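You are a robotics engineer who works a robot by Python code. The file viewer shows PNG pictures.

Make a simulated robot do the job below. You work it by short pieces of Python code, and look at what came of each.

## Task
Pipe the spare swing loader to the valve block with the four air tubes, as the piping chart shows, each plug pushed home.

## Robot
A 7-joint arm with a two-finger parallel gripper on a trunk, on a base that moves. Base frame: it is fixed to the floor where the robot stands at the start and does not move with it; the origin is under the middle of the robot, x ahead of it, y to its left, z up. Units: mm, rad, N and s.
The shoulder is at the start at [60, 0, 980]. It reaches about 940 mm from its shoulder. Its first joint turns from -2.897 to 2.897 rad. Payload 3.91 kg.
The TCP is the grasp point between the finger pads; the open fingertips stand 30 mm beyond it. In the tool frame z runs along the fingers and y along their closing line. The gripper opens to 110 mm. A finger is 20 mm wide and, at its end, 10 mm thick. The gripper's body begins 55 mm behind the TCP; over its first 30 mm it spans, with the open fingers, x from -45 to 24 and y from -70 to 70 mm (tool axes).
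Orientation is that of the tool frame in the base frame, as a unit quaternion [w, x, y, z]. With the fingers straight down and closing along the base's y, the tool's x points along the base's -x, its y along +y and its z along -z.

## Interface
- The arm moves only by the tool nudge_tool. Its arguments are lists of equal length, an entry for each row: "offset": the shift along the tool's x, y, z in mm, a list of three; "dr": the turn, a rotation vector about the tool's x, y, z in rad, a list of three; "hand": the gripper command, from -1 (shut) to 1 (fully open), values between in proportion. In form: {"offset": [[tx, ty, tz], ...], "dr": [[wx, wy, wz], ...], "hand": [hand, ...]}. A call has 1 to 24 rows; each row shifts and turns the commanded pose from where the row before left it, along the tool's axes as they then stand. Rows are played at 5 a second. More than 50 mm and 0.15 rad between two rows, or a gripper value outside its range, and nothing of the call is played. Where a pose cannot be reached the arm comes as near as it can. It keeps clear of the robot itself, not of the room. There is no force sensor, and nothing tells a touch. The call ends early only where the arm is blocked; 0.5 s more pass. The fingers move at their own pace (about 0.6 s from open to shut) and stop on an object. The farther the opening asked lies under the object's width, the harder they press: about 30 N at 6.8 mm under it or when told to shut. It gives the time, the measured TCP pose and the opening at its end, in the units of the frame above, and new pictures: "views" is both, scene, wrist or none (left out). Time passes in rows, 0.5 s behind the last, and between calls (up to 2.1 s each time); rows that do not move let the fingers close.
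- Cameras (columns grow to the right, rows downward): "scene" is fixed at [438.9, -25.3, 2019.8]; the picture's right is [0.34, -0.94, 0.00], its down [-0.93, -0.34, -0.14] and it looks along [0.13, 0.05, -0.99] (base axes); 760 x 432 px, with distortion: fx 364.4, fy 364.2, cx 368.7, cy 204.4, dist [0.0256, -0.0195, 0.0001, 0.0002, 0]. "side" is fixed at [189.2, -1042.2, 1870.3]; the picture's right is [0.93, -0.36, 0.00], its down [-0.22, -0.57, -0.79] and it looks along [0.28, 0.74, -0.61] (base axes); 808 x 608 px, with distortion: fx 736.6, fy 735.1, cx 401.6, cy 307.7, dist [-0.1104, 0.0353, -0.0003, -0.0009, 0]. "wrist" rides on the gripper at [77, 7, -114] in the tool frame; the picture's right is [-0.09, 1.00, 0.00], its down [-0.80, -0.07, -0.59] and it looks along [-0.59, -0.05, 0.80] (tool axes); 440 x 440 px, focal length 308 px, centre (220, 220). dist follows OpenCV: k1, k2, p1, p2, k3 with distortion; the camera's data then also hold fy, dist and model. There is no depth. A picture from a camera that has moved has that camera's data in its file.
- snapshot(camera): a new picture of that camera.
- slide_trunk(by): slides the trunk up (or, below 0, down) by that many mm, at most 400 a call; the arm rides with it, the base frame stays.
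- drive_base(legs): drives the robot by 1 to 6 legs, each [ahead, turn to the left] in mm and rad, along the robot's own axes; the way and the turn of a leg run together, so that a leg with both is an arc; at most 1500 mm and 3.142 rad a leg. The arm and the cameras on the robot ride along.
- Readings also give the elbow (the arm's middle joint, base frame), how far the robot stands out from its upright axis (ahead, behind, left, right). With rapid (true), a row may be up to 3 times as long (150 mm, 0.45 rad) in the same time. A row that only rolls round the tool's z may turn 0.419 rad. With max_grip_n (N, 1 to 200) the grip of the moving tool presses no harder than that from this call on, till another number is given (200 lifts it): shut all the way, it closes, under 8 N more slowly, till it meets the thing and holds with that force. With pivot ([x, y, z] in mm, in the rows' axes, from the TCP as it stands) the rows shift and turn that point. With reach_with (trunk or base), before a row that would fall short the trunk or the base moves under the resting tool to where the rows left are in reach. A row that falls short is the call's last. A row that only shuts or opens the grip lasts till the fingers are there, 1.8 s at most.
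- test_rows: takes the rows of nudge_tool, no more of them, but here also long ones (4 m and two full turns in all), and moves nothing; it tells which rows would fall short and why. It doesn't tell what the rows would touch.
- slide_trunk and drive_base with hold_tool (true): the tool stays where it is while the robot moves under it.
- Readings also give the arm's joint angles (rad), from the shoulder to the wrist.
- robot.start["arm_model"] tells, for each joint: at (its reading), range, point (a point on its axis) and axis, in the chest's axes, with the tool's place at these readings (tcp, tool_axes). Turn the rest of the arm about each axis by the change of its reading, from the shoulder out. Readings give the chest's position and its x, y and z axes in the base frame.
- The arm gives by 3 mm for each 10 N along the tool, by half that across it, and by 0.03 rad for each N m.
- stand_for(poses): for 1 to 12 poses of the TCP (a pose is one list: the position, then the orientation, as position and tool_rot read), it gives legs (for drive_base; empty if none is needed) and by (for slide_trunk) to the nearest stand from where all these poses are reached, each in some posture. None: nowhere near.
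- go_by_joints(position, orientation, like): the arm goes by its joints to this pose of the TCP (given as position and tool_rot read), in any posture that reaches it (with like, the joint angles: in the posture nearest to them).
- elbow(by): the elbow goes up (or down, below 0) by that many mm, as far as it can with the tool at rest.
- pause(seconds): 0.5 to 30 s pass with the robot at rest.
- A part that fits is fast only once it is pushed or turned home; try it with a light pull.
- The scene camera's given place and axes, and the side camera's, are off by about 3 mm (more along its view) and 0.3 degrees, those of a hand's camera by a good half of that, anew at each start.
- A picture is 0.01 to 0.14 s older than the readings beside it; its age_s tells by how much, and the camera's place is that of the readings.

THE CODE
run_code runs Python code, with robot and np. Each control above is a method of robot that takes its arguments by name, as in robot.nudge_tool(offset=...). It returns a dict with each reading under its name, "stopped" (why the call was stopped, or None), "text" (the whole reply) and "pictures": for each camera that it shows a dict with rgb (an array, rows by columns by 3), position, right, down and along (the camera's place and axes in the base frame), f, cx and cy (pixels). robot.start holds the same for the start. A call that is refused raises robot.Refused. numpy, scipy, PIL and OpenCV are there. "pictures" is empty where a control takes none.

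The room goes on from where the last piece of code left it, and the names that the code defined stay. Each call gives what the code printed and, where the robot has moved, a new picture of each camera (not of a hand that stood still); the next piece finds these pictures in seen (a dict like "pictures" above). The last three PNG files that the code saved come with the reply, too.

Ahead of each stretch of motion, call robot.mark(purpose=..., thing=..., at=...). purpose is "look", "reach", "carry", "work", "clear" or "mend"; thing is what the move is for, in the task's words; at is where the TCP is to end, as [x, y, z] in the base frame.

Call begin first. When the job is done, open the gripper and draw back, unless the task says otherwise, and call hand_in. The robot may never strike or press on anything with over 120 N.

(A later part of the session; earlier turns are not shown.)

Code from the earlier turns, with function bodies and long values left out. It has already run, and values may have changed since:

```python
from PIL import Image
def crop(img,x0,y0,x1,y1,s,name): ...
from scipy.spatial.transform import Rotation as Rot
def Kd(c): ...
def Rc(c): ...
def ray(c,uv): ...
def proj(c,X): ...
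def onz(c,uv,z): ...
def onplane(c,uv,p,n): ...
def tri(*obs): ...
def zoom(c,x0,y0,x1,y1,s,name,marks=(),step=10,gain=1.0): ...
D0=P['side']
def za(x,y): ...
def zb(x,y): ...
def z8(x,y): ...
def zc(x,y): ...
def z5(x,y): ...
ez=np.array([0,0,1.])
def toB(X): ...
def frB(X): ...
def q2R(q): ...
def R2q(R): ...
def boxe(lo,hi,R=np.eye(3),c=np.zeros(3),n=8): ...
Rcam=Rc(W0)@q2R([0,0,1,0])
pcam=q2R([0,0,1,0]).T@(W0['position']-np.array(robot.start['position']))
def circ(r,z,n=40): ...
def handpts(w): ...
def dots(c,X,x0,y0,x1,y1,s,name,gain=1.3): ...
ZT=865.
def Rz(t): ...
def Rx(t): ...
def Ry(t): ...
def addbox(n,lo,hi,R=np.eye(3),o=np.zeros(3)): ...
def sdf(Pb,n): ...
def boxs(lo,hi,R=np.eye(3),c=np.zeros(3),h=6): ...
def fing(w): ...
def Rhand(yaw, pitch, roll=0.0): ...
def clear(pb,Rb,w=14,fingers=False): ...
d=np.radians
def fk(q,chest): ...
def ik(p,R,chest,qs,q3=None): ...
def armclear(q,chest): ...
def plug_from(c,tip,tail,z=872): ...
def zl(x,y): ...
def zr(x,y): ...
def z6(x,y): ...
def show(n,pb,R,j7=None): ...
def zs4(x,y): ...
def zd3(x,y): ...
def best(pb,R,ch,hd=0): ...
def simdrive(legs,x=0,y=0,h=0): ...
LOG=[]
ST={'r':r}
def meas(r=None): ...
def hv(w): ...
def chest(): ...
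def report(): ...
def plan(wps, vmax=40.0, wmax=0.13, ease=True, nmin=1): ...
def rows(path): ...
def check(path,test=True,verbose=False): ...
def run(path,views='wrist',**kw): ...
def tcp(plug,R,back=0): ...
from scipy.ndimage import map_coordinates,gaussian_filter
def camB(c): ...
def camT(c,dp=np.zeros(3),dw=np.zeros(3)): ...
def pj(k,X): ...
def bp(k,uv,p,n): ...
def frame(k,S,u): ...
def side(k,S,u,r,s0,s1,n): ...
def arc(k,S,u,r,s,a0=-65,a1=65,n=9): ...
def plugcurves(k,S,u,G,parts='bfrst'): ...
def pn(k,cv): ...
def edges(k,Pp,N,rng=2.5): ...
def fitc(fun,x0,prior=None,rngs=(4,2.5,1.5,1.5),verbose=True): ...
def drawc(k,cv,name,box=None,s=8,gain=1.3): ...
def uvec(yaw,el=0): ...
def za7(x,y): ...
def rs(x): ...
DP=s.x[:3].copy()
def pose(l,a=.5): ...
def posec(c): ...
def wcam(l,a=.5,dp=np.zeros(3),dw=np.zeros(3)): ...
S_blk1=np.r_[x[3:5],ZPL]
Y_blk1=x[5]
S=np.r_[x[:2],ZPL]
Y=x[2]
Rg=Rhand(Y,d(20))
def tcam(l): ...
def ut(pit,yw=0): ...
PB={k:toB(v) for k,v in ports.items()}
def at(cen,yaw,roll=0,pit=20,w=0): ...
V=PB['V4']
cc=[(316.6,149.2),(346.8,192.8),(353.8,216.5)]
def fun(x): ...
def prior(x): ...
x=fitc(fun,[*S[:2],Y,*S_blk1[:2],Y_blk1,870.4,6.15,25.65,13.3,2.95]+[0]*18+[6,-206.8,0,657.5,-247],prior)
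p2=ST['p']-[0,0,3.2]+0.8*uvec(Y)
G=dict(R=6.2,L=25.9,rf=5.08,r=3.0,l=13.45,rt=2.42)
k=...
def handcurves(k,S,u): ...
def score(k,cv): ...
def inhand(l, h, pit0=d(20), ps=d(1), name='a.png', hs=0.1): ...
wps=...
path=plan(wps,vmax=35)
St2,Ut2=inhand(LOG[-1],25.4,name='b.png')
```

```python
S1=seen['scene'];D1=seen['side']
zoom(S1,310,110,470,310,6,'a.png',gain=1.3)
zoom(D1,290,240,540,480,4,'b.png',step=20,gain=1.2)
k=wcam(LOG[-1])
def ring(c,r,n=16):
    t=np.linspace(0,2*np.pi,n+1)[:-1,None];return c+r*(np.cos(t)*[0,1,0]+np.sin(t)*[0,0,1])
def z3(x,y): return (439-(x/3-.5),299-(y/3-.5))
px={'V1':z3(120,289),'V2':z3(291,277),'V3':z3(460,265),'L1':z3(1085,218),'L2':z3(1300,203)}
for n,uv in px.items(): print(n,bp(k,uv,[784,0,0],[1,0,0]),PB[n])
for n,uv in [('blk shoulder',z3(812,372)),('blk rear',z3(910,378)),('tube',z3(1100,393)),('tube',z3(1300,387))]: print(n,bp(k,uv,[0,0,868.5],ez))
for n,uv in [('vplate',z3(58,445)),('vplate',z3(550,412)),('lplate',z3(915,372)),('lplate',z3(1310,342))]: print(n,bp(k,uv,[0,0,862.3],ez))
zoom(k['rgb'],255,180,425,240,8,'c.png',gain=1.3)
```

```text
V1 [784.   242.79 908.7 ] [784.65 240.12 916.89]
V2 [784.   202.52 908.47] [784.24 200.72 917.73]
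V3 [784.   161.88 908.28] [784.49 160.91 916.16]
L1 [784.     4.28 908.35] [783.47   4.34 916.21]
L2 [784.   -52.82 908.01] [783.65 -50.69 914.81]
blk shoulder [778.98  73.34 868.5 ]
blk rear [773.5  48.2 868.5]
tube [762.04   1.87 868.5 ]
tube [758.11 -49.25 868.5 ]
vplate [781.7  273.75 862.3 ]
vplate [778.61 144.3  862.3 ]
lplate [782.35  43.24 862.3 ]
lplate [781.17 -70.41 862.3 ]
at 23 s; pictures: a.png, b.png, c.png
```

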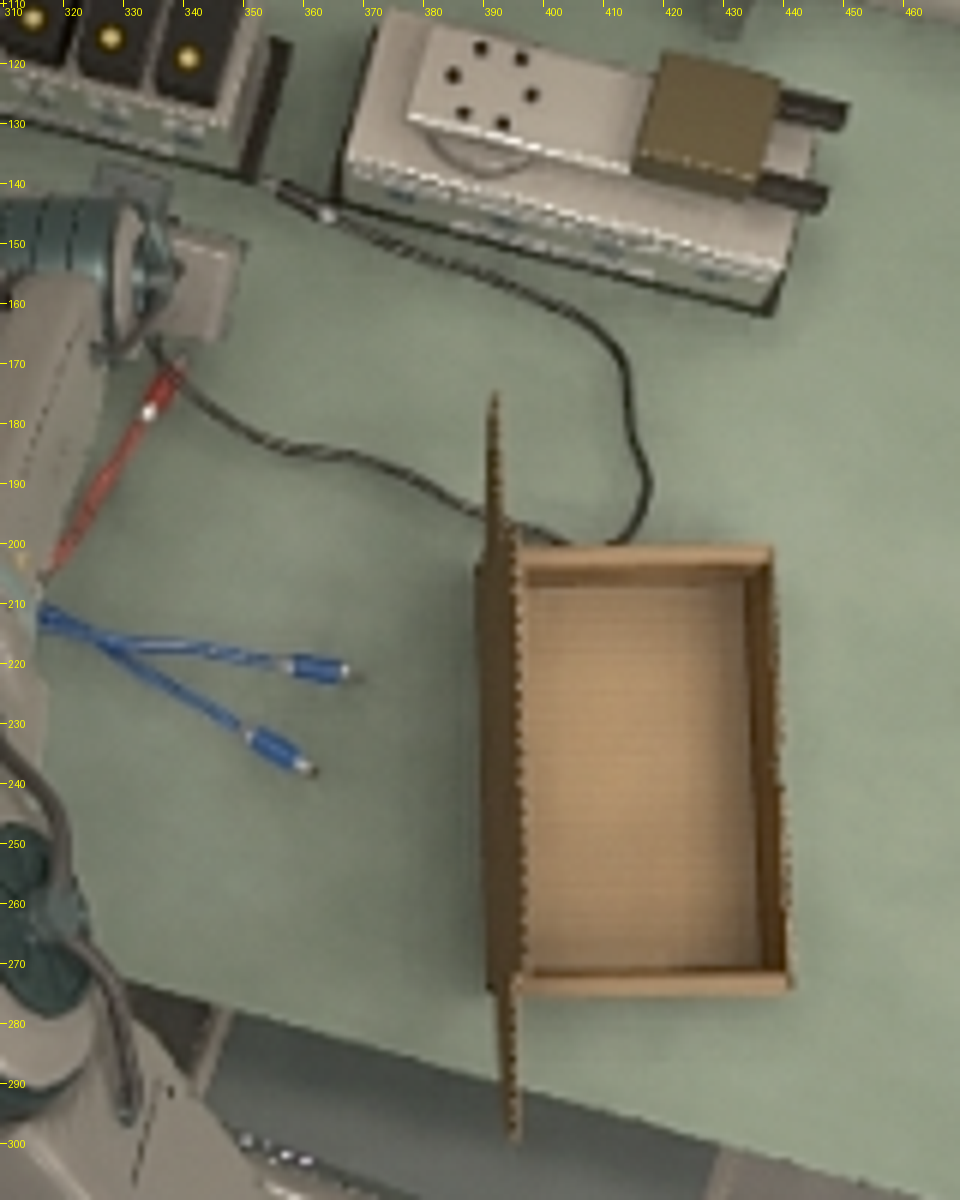

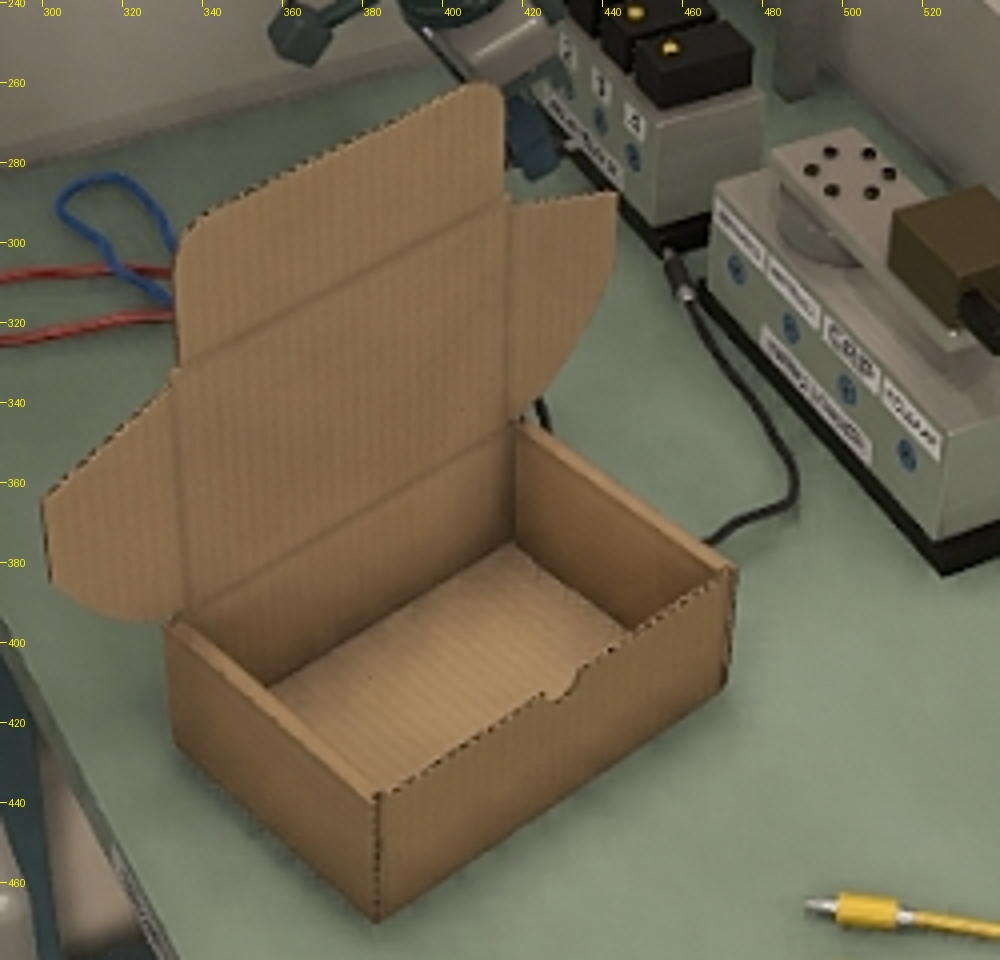

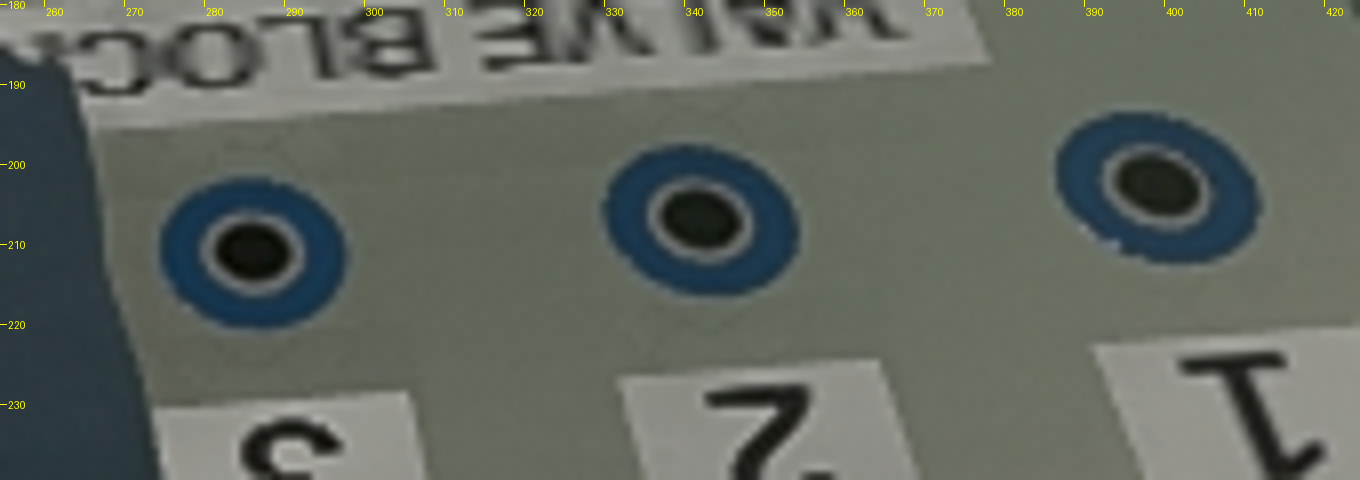

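```python
def s6(x,y): return (310+x/6-.5,110+y/6-.5)
def d4(x,y): return (290+x/4-.5,240+y/4-.5)
old={'rimNR':[446.7,-279.75,945.21],'rimFR':[658.52,-243.45,942.99],'flapF':[689.65,-92.56,1052.12],'flapN':[366.61,-147.25,1048.56]}
new={}
for n,a,b in [('rimNR',s6(793,988),d4(377,798)),('rimFR',s6(773,548),d4(737,570)),('flapF',s6(494,393),d4(617,193)),('flapN',s6(514,1140),d4(42,503))]:
    X,e=tri((S1,a),(D1,b));new[n]=toB(X);print(n,toB(X),e,toB(X)-old[n])
A=np.array(list(old.values()));B=np.array([new[n] for n in old]);Rr,_=Rot.align_vectors(B-B.mean(0),A-A.mean(0));print(np.degrees(Rr.as_rotvec()),Rr.apply(np.array([541,-197,905])-A.mean(0))+B.mean(0)-[541,-197,905])
def ringc(c,r,a0=0,a1=360,n=16):
    t=np.radians(np.linspace(a0,a1,n+1)[:-1])[:,None];return c+r*(np.cos(t)*[0,1,0]+np.sin(t)*[0,0,1])
PF={}
for n,uv in px.items():
    c0=bp(k,uv,[782,0,0],[1,0,0]);a0,a1=(0,360) if n!='L2' else (-100,100)
    x=fitc(lambda x:[(k,[ringc(np.r_[782,x[:2]],x[2],a0,a1,24),ringc(np.r_[782,x[:2]],x[3],0,360,12)])],[c0[1],c0[2],8.2,3.3],rngs=(1,1,1),verbose=False);PF[n]=x;print(n,x)
zoom(D1,400,330,500,430,10,'a.png',gain=1.6);zoom(D0,410,330,510,430,10,'b.png',gain=1.6)
```

```text
rimNR [ 439.68 -280.69  945.61] [1.11, 1.11] [-7.02 -0.94  0.4 ]
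rimFR [ 647.59 -222.78  942.74] [0.35, 0.35] [-10.93  20.67  -0.25]
flapF [ 663.48  -68.73 1051.28] [0.26, 0.26] [-26.17  23.83  -0.84]
flapN [ 344.91 -157.99 1050.19] [1.7, 1.7] [-21.7  -10.74   1.63]
[-0.    0.31  6.06] [-16.29   8.27   0.23]
V1 [241.43 909.7    8.35   3.35]
V2 [201.47 909.61   8.35   3.32]
V3 [161.48 909.51   8.33   3.26]
L1 [  5.31 909.14   8.38   3.29]
L2 [-50.89 908.99   8.38   3.28]
at 23 s; pictures: a.png, b.png
```

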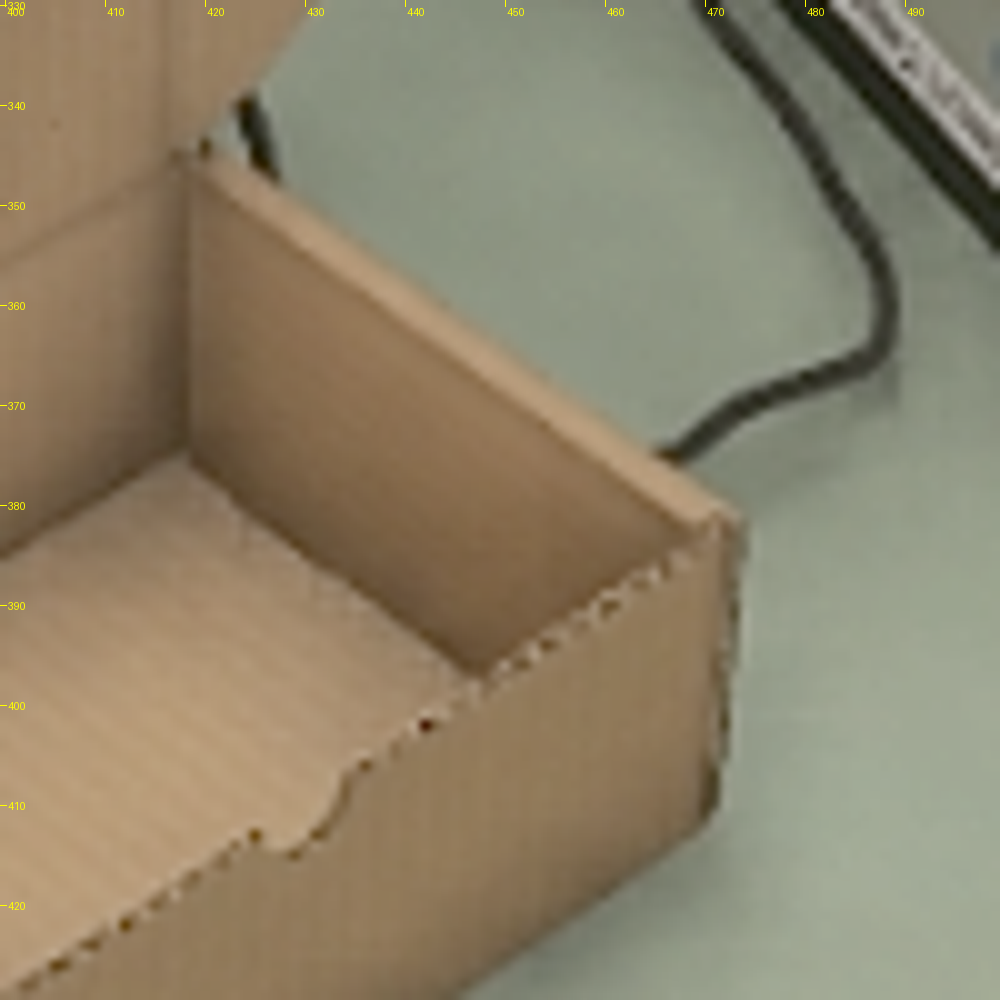

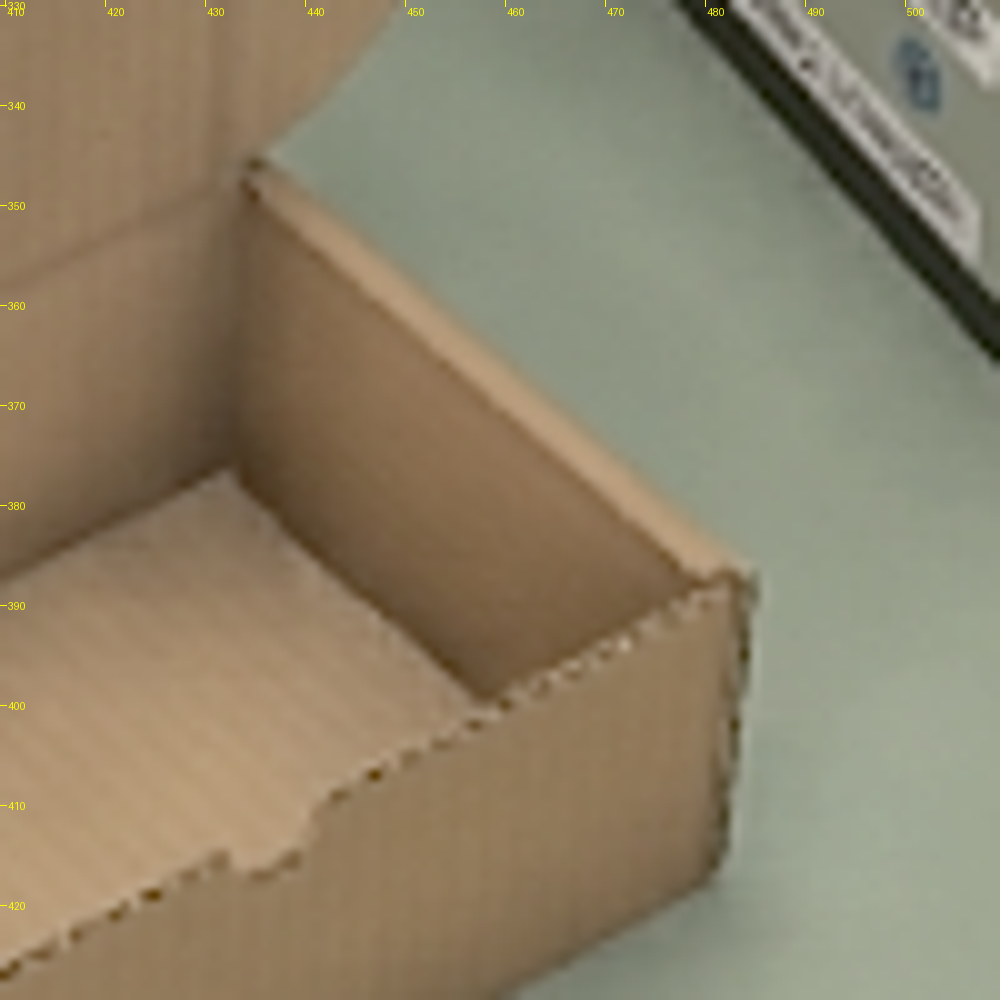

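```python
def setcarton(fN,fF):
    cang=np.arctan2(fF[1]-fN[1],fF[0]-fN[0]);Rk=Rz(cang);ok=np.array([fN[0],fN[1],0])
    addbox('flaps',[-3,-8,945],[331,5,1054],Rk,ok);addbox('lid',[68,-8,940],[256,6,1155],Rk,ok);addbox('carton',[52,-146,ZT],[275,-5,948],Rk,ok)
setcarton(new['flapN'],new['flapF'])
ZT=862.3;ZPL=868.5
PB={'V%d'%(i+1):np.array([782,241.45-40*i,909.55]) for i in range(4)};PB.update({'L%d'%(i+1):np.array([782,5.25-56*i,909.2]) for i in range(4)})
def ccam(l):
    p,R=l['p'],l['R'];return dict(C=p+R@(pcam+DP),M=Rcam@R.T,rgb=l['c']['rgb'],p=p,R=R)
def fitports(l,use,name='a.png',extra=None,rot=.003,box=None):
    # finds the hand's true pose relative to the port row: commanded pose plus a small shift and turn
    def cam(x):
        R=Rot.from_rotvec(x[3:6]).as_matrix()@l['R'];p=l['p']+x[:3]
        return dict(C=p+R@(pcam+DP),M=Rcam@R.T,rgb=l['c']['rgb'],f=F,p=p,R=R)
    F=l['c']['rgb'].astype(float)
    def cvs():
        c=[]
        for u in use:
            n,a0,a1=(u,0,360) if isinstance(u,str) else u
            m=max(4,int((a1-a0)/15));c+=[ringc(PB[n],8.35,a0,a1,m)]+([ringc(PB[n],3.3,a0,a1,m//2)] if a1-a0>=170 else [])
        return c
    cv=cvs();best=max(((score(cam(np.array([0,b,z,0,0,0])),cv),b,z) for b in np.arange(-4,4.1,.5) for z in np.arange(-4,4.1,.5)))
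    x=fitc(lambda x:[(cam(x),cv)],[0,best[1],best[2],0,0,0],lambda x:np.r_[x[:3]*.15/1.5,x[3:]*.15/rot],rngs=(1.2,1,1))
    k=cam(x);print('hand shift',x[:3],'turn',np.degrees(x[3:]))
    if name: drawc(k,cv+(extra(k) if extra else []),name,box=box,s=6)
    return k
def aim(k,S,u,port):
    tip=k['p']+k['R']@(S+G['l']*u);e=tip-PB[port];dr=k['R']@u
    print('tip-port',e,'axis yaw,elev',np.degrees([np.arctan2(dr[1],dr[0]),np.arcsin(dr[2])]));return e
k=fitports(LOG[-1],['V1','V2','V3','L1'],name=None)
St,Ut=St2,ut(d(19.8),d(.4));e=aim(k,St,Ut,'V4')
Ri=Rhand(0,d(20));p1=ST['p']-e+[-5,0,0]
path=plan([(p1-[12,0,-1],Ri,0),(p1,Ri,0)],vmax=14);check(path,test=False)
r=run(path);LOG[-1]['m']=posec(LOG[-1]['c'])
St,Ut=inhand(LOG[-1],25.4,name=None)
k=fitports(LOG[-1],['V2',('V3',-100,100),'L1'],extra=lambda k:[ringc(PB['V4'],8.35),ringc(PB['V4'],3.3)]);e=aim(k,St,Ut,'V4')
zoom(LOG[-1]['c'],195,190,245,250,14,'b.png',gain=1.5,marks=[pj(k,PB['V4'])[0]])
```

```text
rms 0.12 med 0.07
hand shift [-0.34 -0.55  0.61] turn [ 0.08  0.06 -0.1 ]
tip-port [-36.65  -4.41  25.5 ] axis yaw,elev [0.3  0.14]
5 rows; hand (np.float64(26.4), 'valve') 4 arm (99, 'lid') q end [-0.97  0.96 -0.49  1.54  0.46  0.45  0.25]
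t 27.1 stopped None TCP(b) [736.73 122.79 931.2 ] err [-1.23  1.07 -1.44] rot err [ 0.15 -0.18 -0.07] w 11.0 q [-0.96  0.96 -0.49  1.54  0.46  0.44  0.26] chest z 1158.4 arm (98, 'lid')
rms 0.42 med 0.13
in hand S [-16.29   0.14  31.14] h 25.40 pitch,yaw [19.42  0.5 ] tip px [222.65 216.71]
rms 0.16 med 0.1
hand shift [-0.43  0.8  -1.45] turn [ 0.08 -0.35  0.11]
tip-port [-4.92  1.45 -1.67] axis yaw,elev [0.61 0.93]
at 27 s; pictures: scene, wrist, side, a.png, b.png
```

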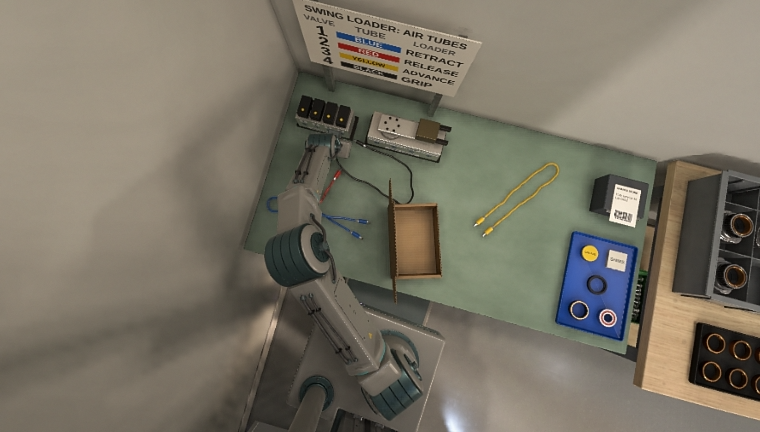

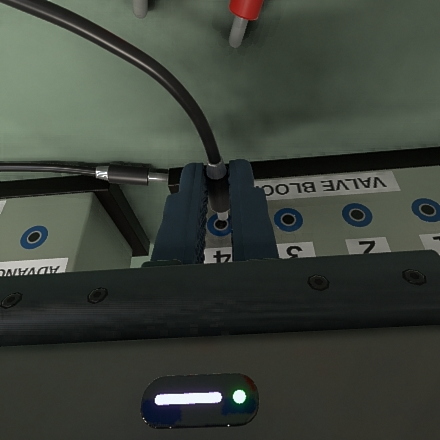

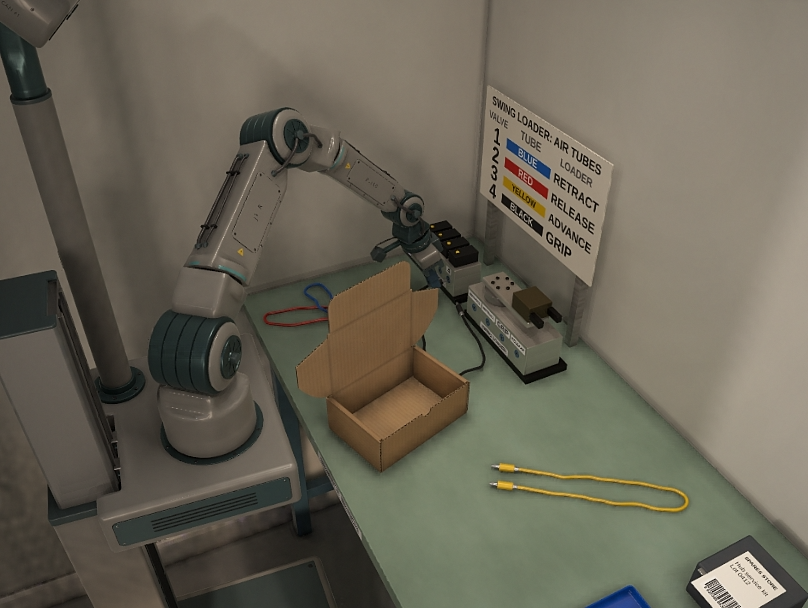

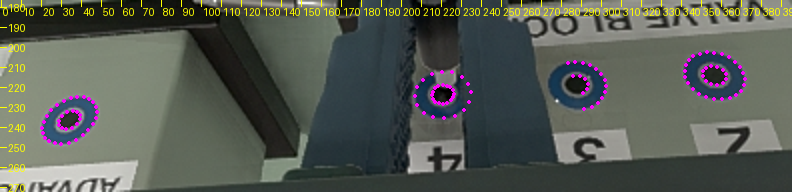

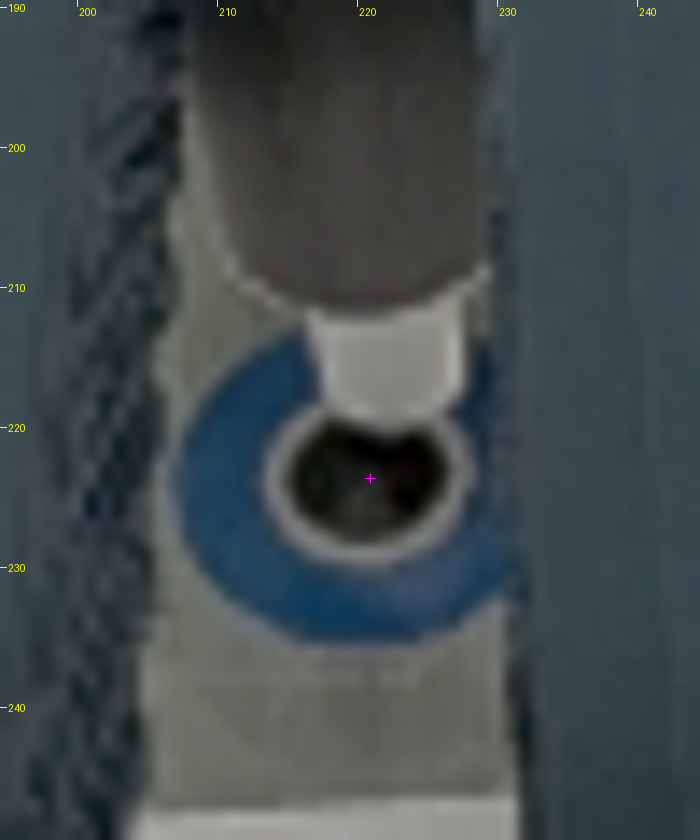

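```python
robot.mark(purpose="work",thing="black air tube's plug into valve port 4",at=frB(ST['p']-e+[14,0,0]).round().tolist())
p1=ST['p']-e+[-1.5,0,0]
r=run([(p1,Ri,0)]);LOG[-1]['m']=posec(LOG[-1]['c'])
St,Ut=inhand(LOG[-1],25.4,name=None)
k=fitports(LOG[-1],['V2',('V3',-100,100),'L1'],name=None);e=aim(k,St,Ut,'V4')
zoom(LOG[-1]['c'],195,190,245,250,10,'b.png',gain=1.5,marks=[pj(k,PB['V4'])[0]])
```

```text
t 28.1 stopped None TCP(b) [742.05 121.62 933.6 ] err [ 0.67  1.34 -0.72] rot err [ 0.13 -0.17  0.04] w 11.0 q [-0.96  0.96 -0.49  1.53  0.45  0.45  0.25] chest z 1158.4 arm (98, 'lid')
rms 0.46 med 0.21
in hand S [-16.35   0.07  31.09] h 25.35 pitch,yaw [19.34  0.38] tip px [222.49 216.88]
rms 0.16 med 0.11
hand shift [-0.36  0.36 -1.14] turn [ 0.09 -0.27  0.13]
tip-port [-1.43 -0.53  0.35] axis yaw,elev [0.51 0.93]
at 28 s; pictures: scene, wrist, side, b.png
```

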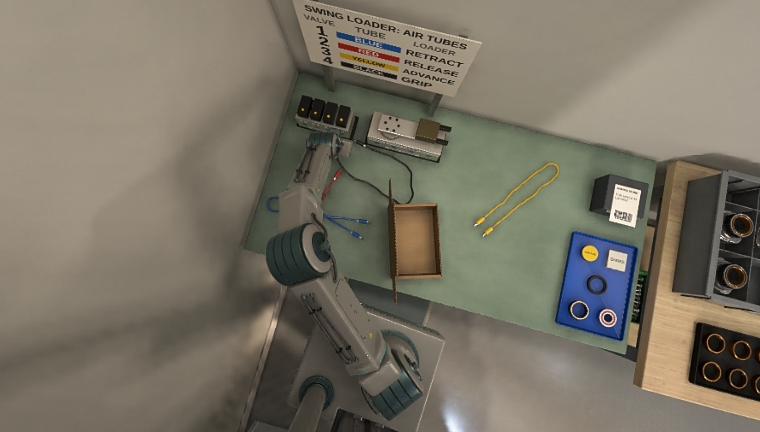

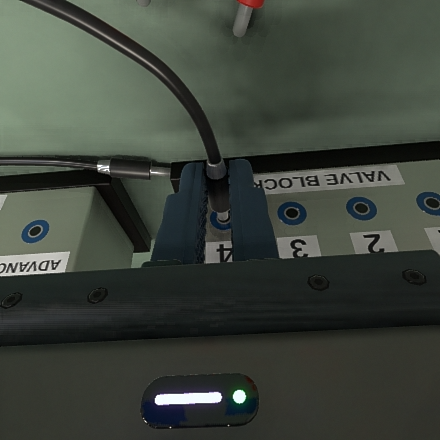

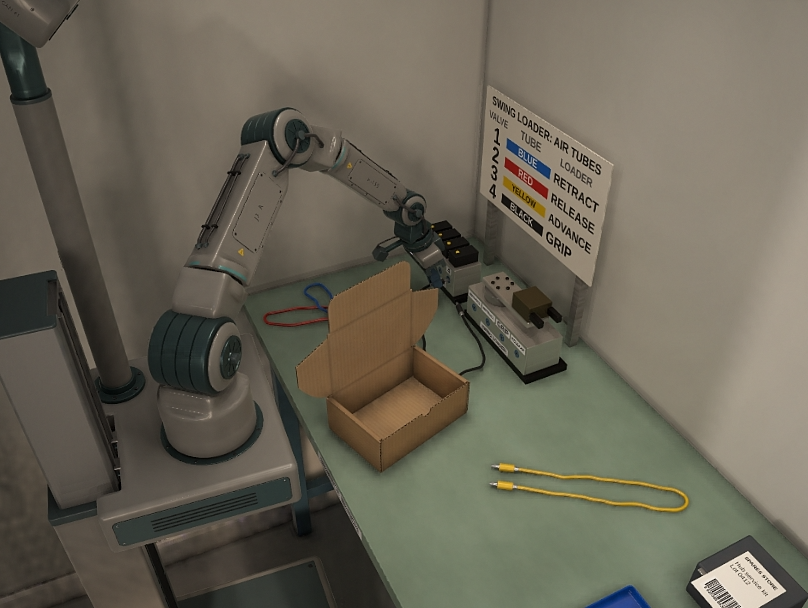

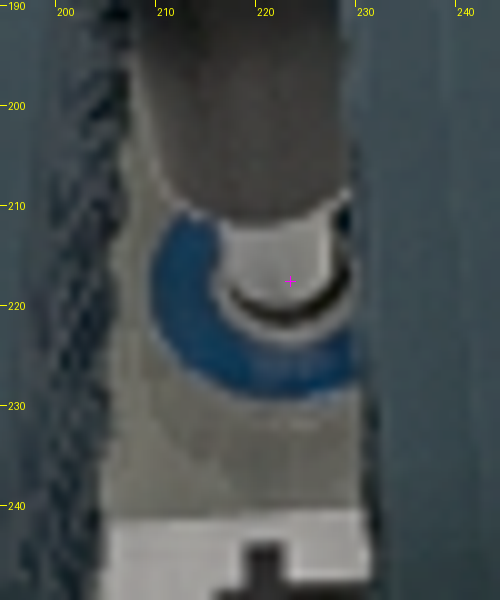

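```python
p0=ST['p']-e   # command at which the tip is at the face, centred
p0[1]-=.2
path=[(p0+[s,0,0],Ri,0) for s in (1,4,7,10,13,15.5)]
r=run(path);LOG[-1]['m']=posec(LOG[-1]['c'])
St,Ut=inhand(LOG[-1],25.4,name=None)
k=fitports(LOG[-1],['V2',('V3',-100,100),'L1'],name=None);e=aim(k,St,Ut,'V4')
zoom(LOG[-1]['c'],185,150,255,250,9,'b.png',gain=1.5,marks=[pj(k,PB['V4'])[0]])
zoom(seen['side'],420,255,470,305,14,'a.png',gain=1.6)
```

```text
t 32.1 stopped None TCP(b) [750.93 121.03 934.2 ] err [-7.37  0.42  0.23] rot err [0.01 0.51 0.26] w 11.7 q [-0.93  0.98 -0.48  1.48  0.45  0.49  0.25] chest z 1159.8 arm (94, 'lid')
rms 0.47 med 0.24
in hand S [-16.51  -0.38  30.83] h 25.38 pitch,yaw [18.26 -0.54] tip px [221.41 217.79]
rms 0.55 med 0.2
hand shift [-0.65 -1.28 -2.89] turn [0.31 0.17 0.48]
tip-port [15.09 -2.17 -1.5 ] axis yaw,elev [-0.06  1.56]
at 32 s; pictures: scene, wrist, side, b.png, a.png
```

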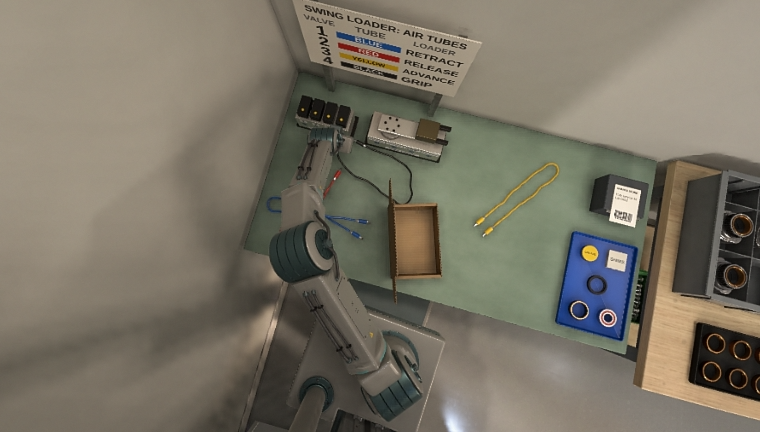

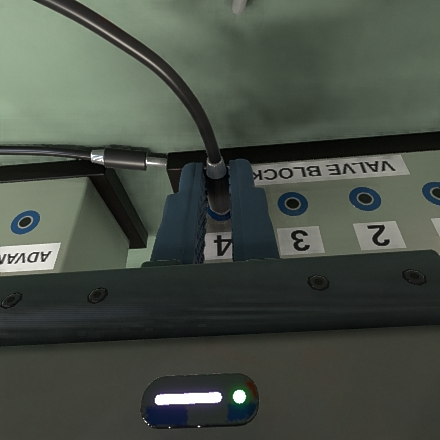

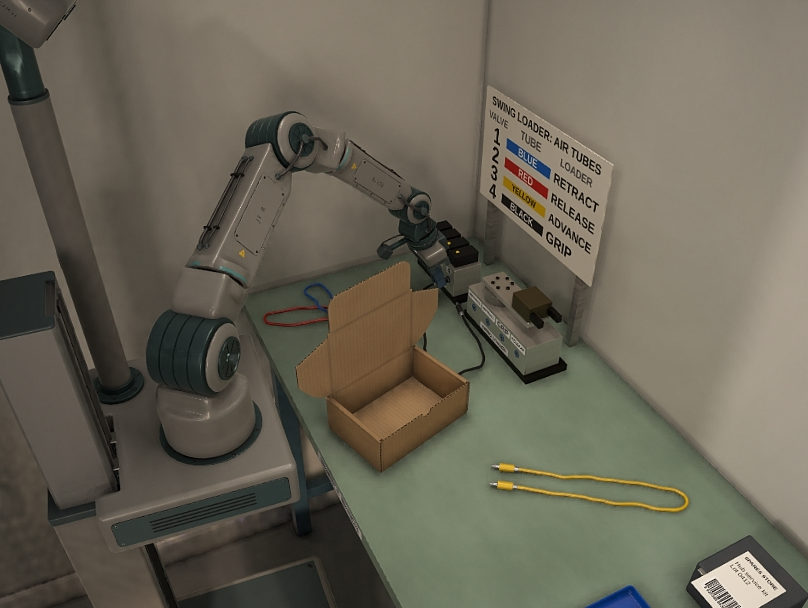

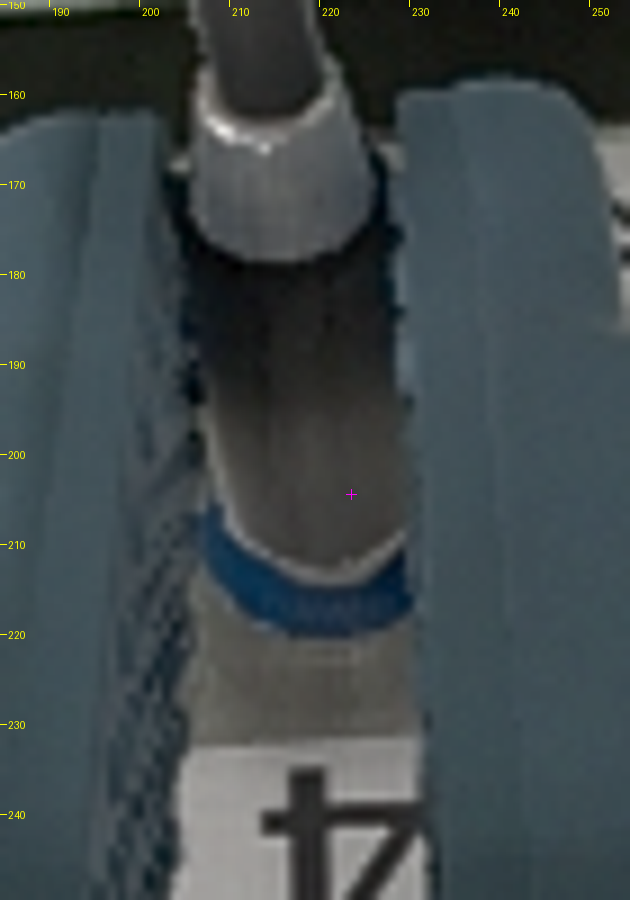

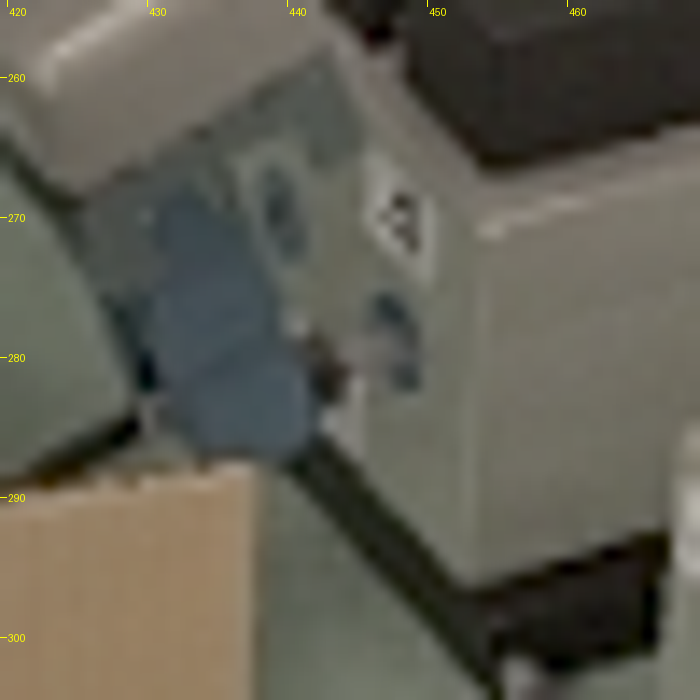

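```python
def fitports(l,use,name='a.png',extra=None,rot=.003,box=None):
    F=l['c']['rgb'].astype(float);pm,Rm=l['m'];pm2,Rm2=meas(l['r']);pm=(pm+pm2)/2
    w0=Rot.from_matrix(Rm2@l['R'].T).as_rotvec()/2+Rot.from_matrix(Rm@l['R'].T).as_rotvec()/2;d0=pm-l['p']
    def cam(x):
        R=Rot.from_rotvec(x[3:6]).as_matrix()@l['R'];p=l['p']+x[:3]
        return dict(C=p+R@(pcam+DP),M=Rcam@R.T,rgb=l['c']['rgb'],f=F,p=p,R=R)
    cv=[]
    for u in use:
        n,a0,a1=(u,0,360) if isinstance(u,str) else u
        m=max(4,int((a1-a0)/15));cv+=[ringc(PB[n],8.35,a0,a1,m)]+([ringc(PB[n],3.3,a0,a1,m//2)] if a1-a0>=170 else [])
    best=max(((score(cam(np.r_[d0+[0,b,z],w0]),cv),b,z) for b in np.arange(-4,4.1,.5) for z in np.arange(-4,4.1,.5)))
    x=fitc(lambda x:[(cam(x),cv)],np.r_[d0+[0,best[1],best[2]],w0],lambda x:np.r_[(x[:3]-d0)*.15/1.2,(x[3:]-w0)*.15/rot],rngs=(1.2,1,1))
    k=cam(x);print('hand shift',x[:3],'turn',np.degrees(x[3:]),'| read',d0,np.degrees(w0))
    if name: drawc(k,cv+(extra(k) if extra else []),name,box=box,s=6)
    return k
for l in LOG[-3:]:
    k=fitports(l,['V2',('V3',-100,100),'L1'],name=None)
    e=aim(k,St,Ut,'V4');print('shoulder',k['p']+k['R']@St-PB['V4'])
print(ST['r']['text'])
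s=robot.snapshot(camera='wrist');c=s['pictures']['wrist'];print(np.abs(c['rgb'].astype(float)-LOG[-1]['c']['rgb']).mean())
```

```text
rms 0.16 med 0.11
hand shift [-0.47  0.79 -1.52] turn [ 0.08 -0.44  0.12] | read [-1.19  0.87 -1.33] [ 0.11 -0.17 -0.01]
tip-port [-4.83  0.68 -1.04] axis yaw,elev [-0.42  2.17]
shoulder [-18.27   0.78  -1.55]
rms 0.15 med 0.1
hand shift [-0.41  0.34 -1.2 ] turn [ 0.1  -0.36  0.14] | read [-0.38  0.77 -0.95] [ 0.1  -0.17  0.07]
tip-port [-1.38 -1.2   0.9 ] axis yaw,elev [-0.4  2.1]
shoulder [-14.82  -1.11   0.41]
rms 0.17 med 0.09
hand shift [-7.95  0.41 -0.23] turn [0.02 0.05 0.31] | read [-8.35  0.13  0.23] [0.   0.49 0.23]
tip-port [ 7.84 -0.71  1.25] axis yaw,elev [-0.22  1.69]
shoulder [-5.6  -0.66  0.85]
time_s: 32.1
position: [737.2, 187.3, 934.2]
tool_rot: [0.169, -0.046, 0.984, 0.008]
grip_width: 11.7
joint angles: [-0.934, 0.984, -0.485, 1.477, 0.449, 0.487, 0.248]
elbow: [405.3, 92.7, 1342.4]
joints allow a turn about the tool's z of: [3.142, -4.363]
trunk travel left (down, up): [-605.0, 5.0]
robot x, y, heading: [134.7, -164.5, 0.007]
stands out: [629.0, 250.0, 407.0, 258.0]
chest position: [132.8, -166.3, 1159.8]
chest axes: [[1.0, 0.0051, 0.0018], [-0.0051, 1.0, 0.0002], [-0.0018, -0.0002, 1.0]]
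5.693159435261708
at 32 s; pictures: none, as the robot has not moved
```

```python
kk=[fitports(l,['V2',('V3',-100,100),'L1'],name=None) for l in LOG[-3:]]
k=kk[0]
zoom(LOG[-3]['c'],85,150,185,200,11,'a.png',gain=1.5)
Sx=bp(k,(148.3,177.5),[0,0,868.5],ez);Rx_=bp(k,(110,173.5),[0,0,868.5],ez);print(Sx,Rx_,np.linalg.norm(Sx-Rx_))
def f2(x):
    g=dict(G,R=x[4],L=x[5],r=x[6]);S=np.r_[x[:2],868.5];u=uvec(x[2],x[3])
    return [(k,side(k,S,u,g['R'],-g['L']+2,-2,10)+arc(k,S,u,g['R'],0,-50,50)+arc(k,S,u,g['rf'],-g['L'],-50,50)+side(k,S,u,g['r'],3,9,5))]
x=fitc(f2,[*Sx[:2],np.arctan2(*(Sx-Rx_)[1::-1]),0,6.2,25.9,3],lambda x:np.array([x[3]*30]),rngs=(1.5,1.2,1.2));print(x,np.degrees(x[2:4]));drawc(*f2(x)[0],'b.png')
def fun(x):
    g=dict(G,R=x[4],L=x[5],l=x[6],r=x[7]);out=[]
    for i in range(3):
        k=wcam(LOG[i],.35,np.array([[.2,.06,-.07],[-.07,.45,-.4],[-.12,-.6,.53]][i])+x[9+3*i:12+3*i]);g['s0']=[7,8,9][i]
        out.append((k,plugcurves(k,np.r_[x[0:2],x[8]],uvec(x[2],x[3]),g)))
    return out
x=fitc(fun,[751.2,-245.3,Y,0,6.18,25.8,13.4,3,869]+[0]*9,lambda x:x[9:]*.5,rngs=(1.5,1.2,1.2));print(x[:9],np.degrees(x[2:4]))
```

```text
rms 0.16 med 0.11
hand shift [-0.47  0.79 -1.52] turn [ 0.08 -0.44  0.12] | read [-1.19  0.87 -1.33] [ 0.11 -0.17 -0.01]
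rms 0.15 med 0.1
hand shift [-0.41  0.34 -1.2 ] turn [ 0.1  -0.36  0.14] | read [-0.38  0.77 -0.95] [ 0.1  -0.17  0.07]
rms 0.17 med 0.09
hand shift [-7.95  0.41 -0.23] turn [0.02 0.05 0.31] | read [-8.35  0.13  0.23] [0.   0.49 0.23]
[781.67  73.29 868.5 ] [774.75  49.32 868.5 ] 24.944628630758604
rms 0.3 med 0.19
[779.83  74.42   1.38  -0.     6.05  25.96   2.34] [78.97 -0.06]
rms 0.11 med 0.08
[ 750.97 -244.66    1.98    0.      6.23   25.92   13.48    3.03  868.34] [113.65   0.02]
at 32 s; pictures: a.png, b.png
```

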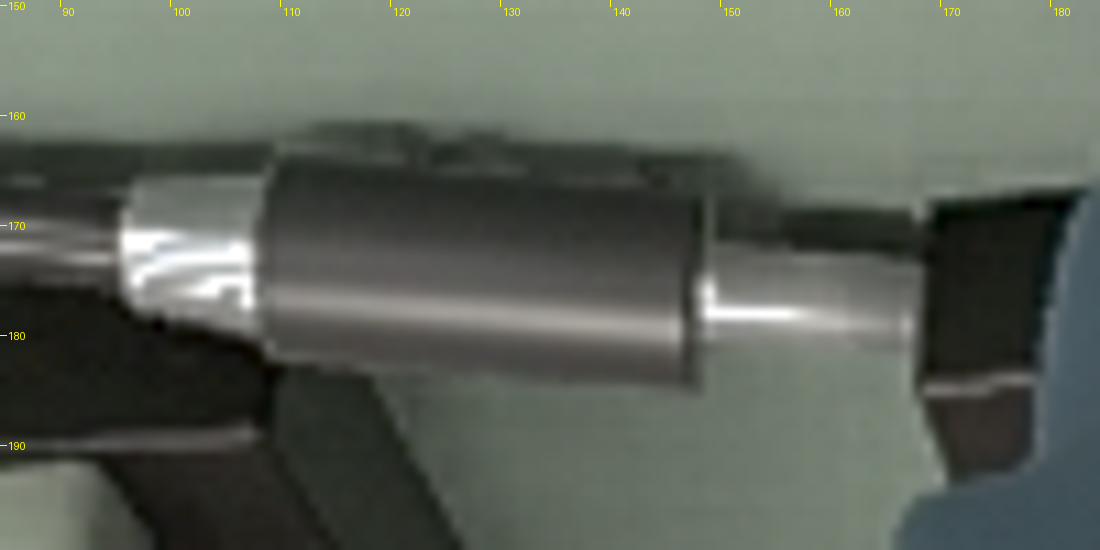

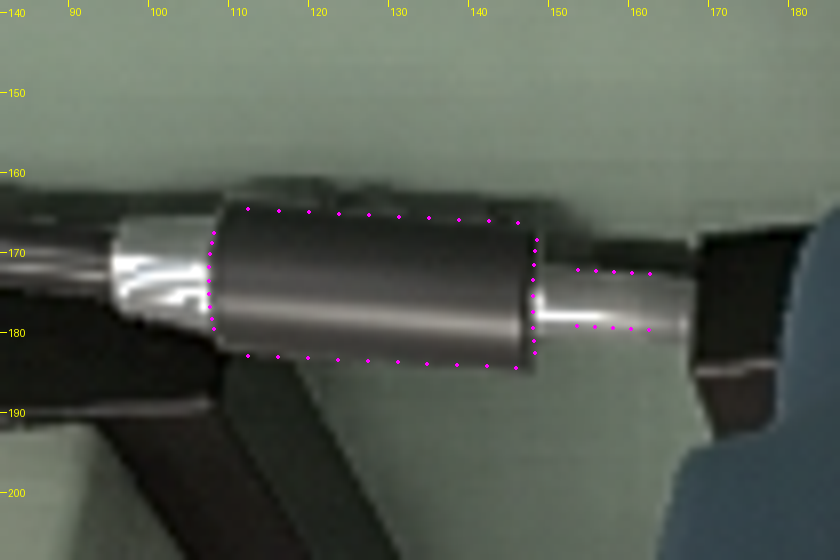

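```python
def pair(ls,box,s,name,gain=1.6):
    ims=[]
    for l in ls:
        zoom(l['c'],*box,s,name,gain=gain);ims.append(np.array(Image.open(name)))
    Image.fromarray(np.hstack(ims)).save(name)
pair(LOG[-2:],(195,150,240,235),13,'a.png')
for l in LOG[-3:]:
    k=tcam(l);Pp,N=pn(k,arc(k,St,Ut,G['rf'],-G['L'],-55,55,7)+arc(k,St,Ut,G['R'],0,-50,50,7));E,g=edges(k,Pp,N,1.5);print(((E-Pp)*N).sum(1))
```

```text
[-0.12 -0.27 -0.34 -0.45 -0.19 -0.24  0.    0.3   0.42  0.4   0.38  0.8   1.31  1.47]
[-0.17 -0.27 -0.37 -0.46 -0.21 -0.25 -0.02  0.3   0.46  0.38  0.35  0.81  0.08  1.55]
[-0.04 -0.16  0.09 -0.02  0.04  0.21  0.05  0.22 -1.4   0.08 -0.19 -1.16 -0.18 -0.07]
at 32 s; pictures: a.png
```

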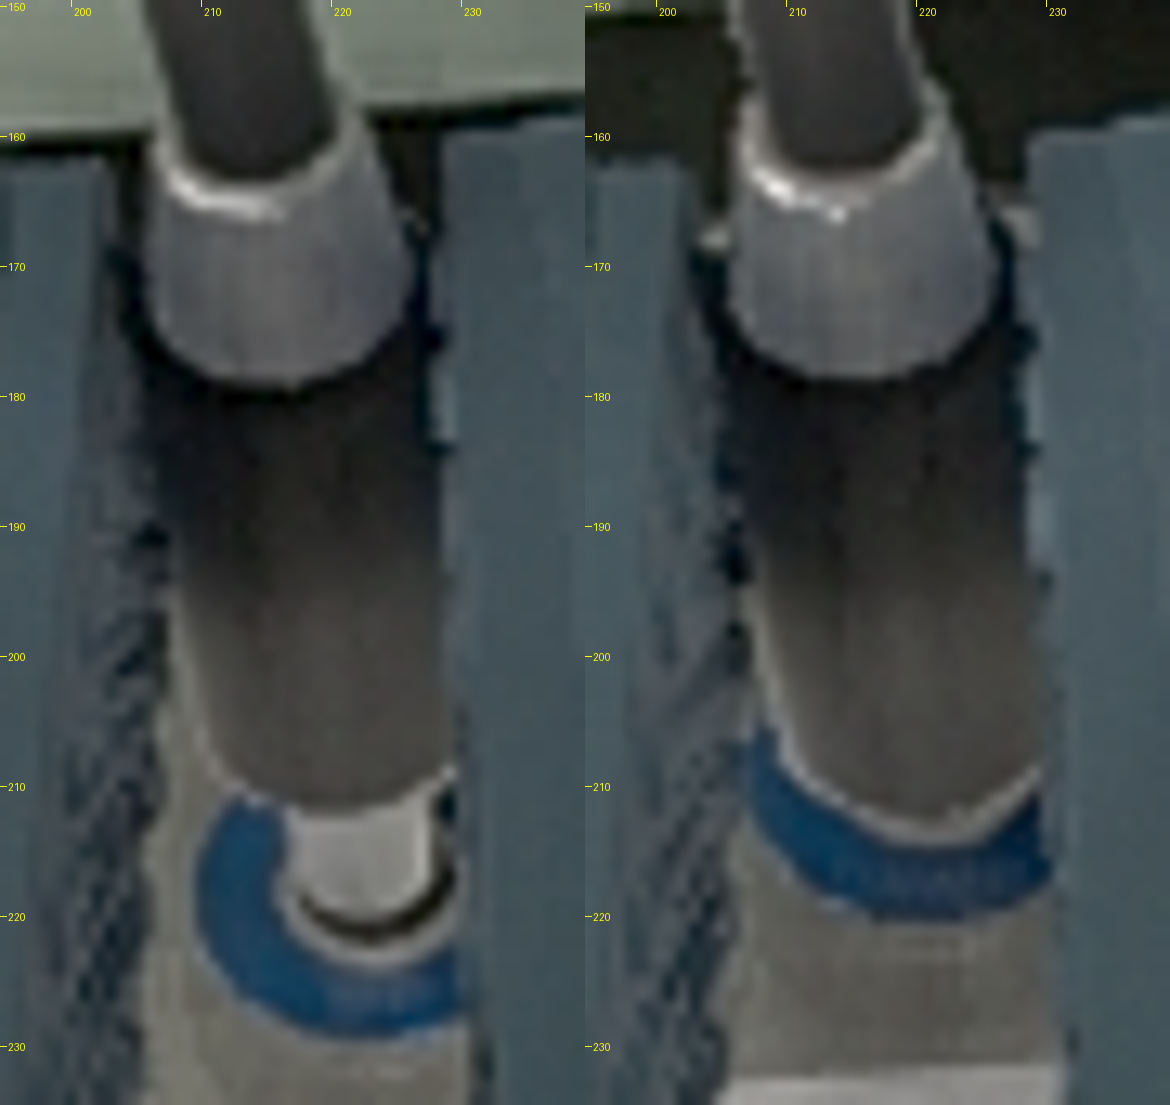

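```python
def step(path,use,port,h=25.4,name='b.png'):
    r=run(path);l=LOG[-1];l['m']=posec(l['c'])
    S,u=inhand(l,h,name=None);k=fitports(l,use,name=None);print('shoulder-port',k['p']+k['R']@S-PB[port],'chest',r['chest position'],r['chest axes'][0])
    pair(LOG[-2:],(195,150,240,235),8,name);return k,S,u
U4=['V2',('V3',-100,100),'L1']
k,S_,u_=step([(p0+[17.5,0,-1],Ri,0),(p0+[19.5,0,-1.2],Ri,0)],U4,'V4')
```

```text
t 32.8 stopped None TCP(b) [755.23 121.95 935.6 ] err [-7.08  1.34  2.83] rot err [0.05 0.53 0.02] w 11.6 q [-0.93  0.99 -0.48  1.46  0.45  0.5   0.25] chest z 1159.8 arm (92, 'lid')
rms 0.29 med 0.12
in hand S [-16.62  -0.41  30.76] h 25.39 pitch,yaw [17.91 -0.81] tip px [221.28 218.13]
rms 0.18 med 0.14
hand shift [-7.66  0.43  1.19] turn [0.06 0.33 0.3 ] | read [-7.66  0.71  2.58] [0.01 0.55 0.13]
shoulder-port [-1.35 -0.66  1.04] chest [132.9, -166.3, 1159.8] [1.0, 0.0042, 0.0018]
at 33 s; pictures: scene, wrist, side, b.png
```

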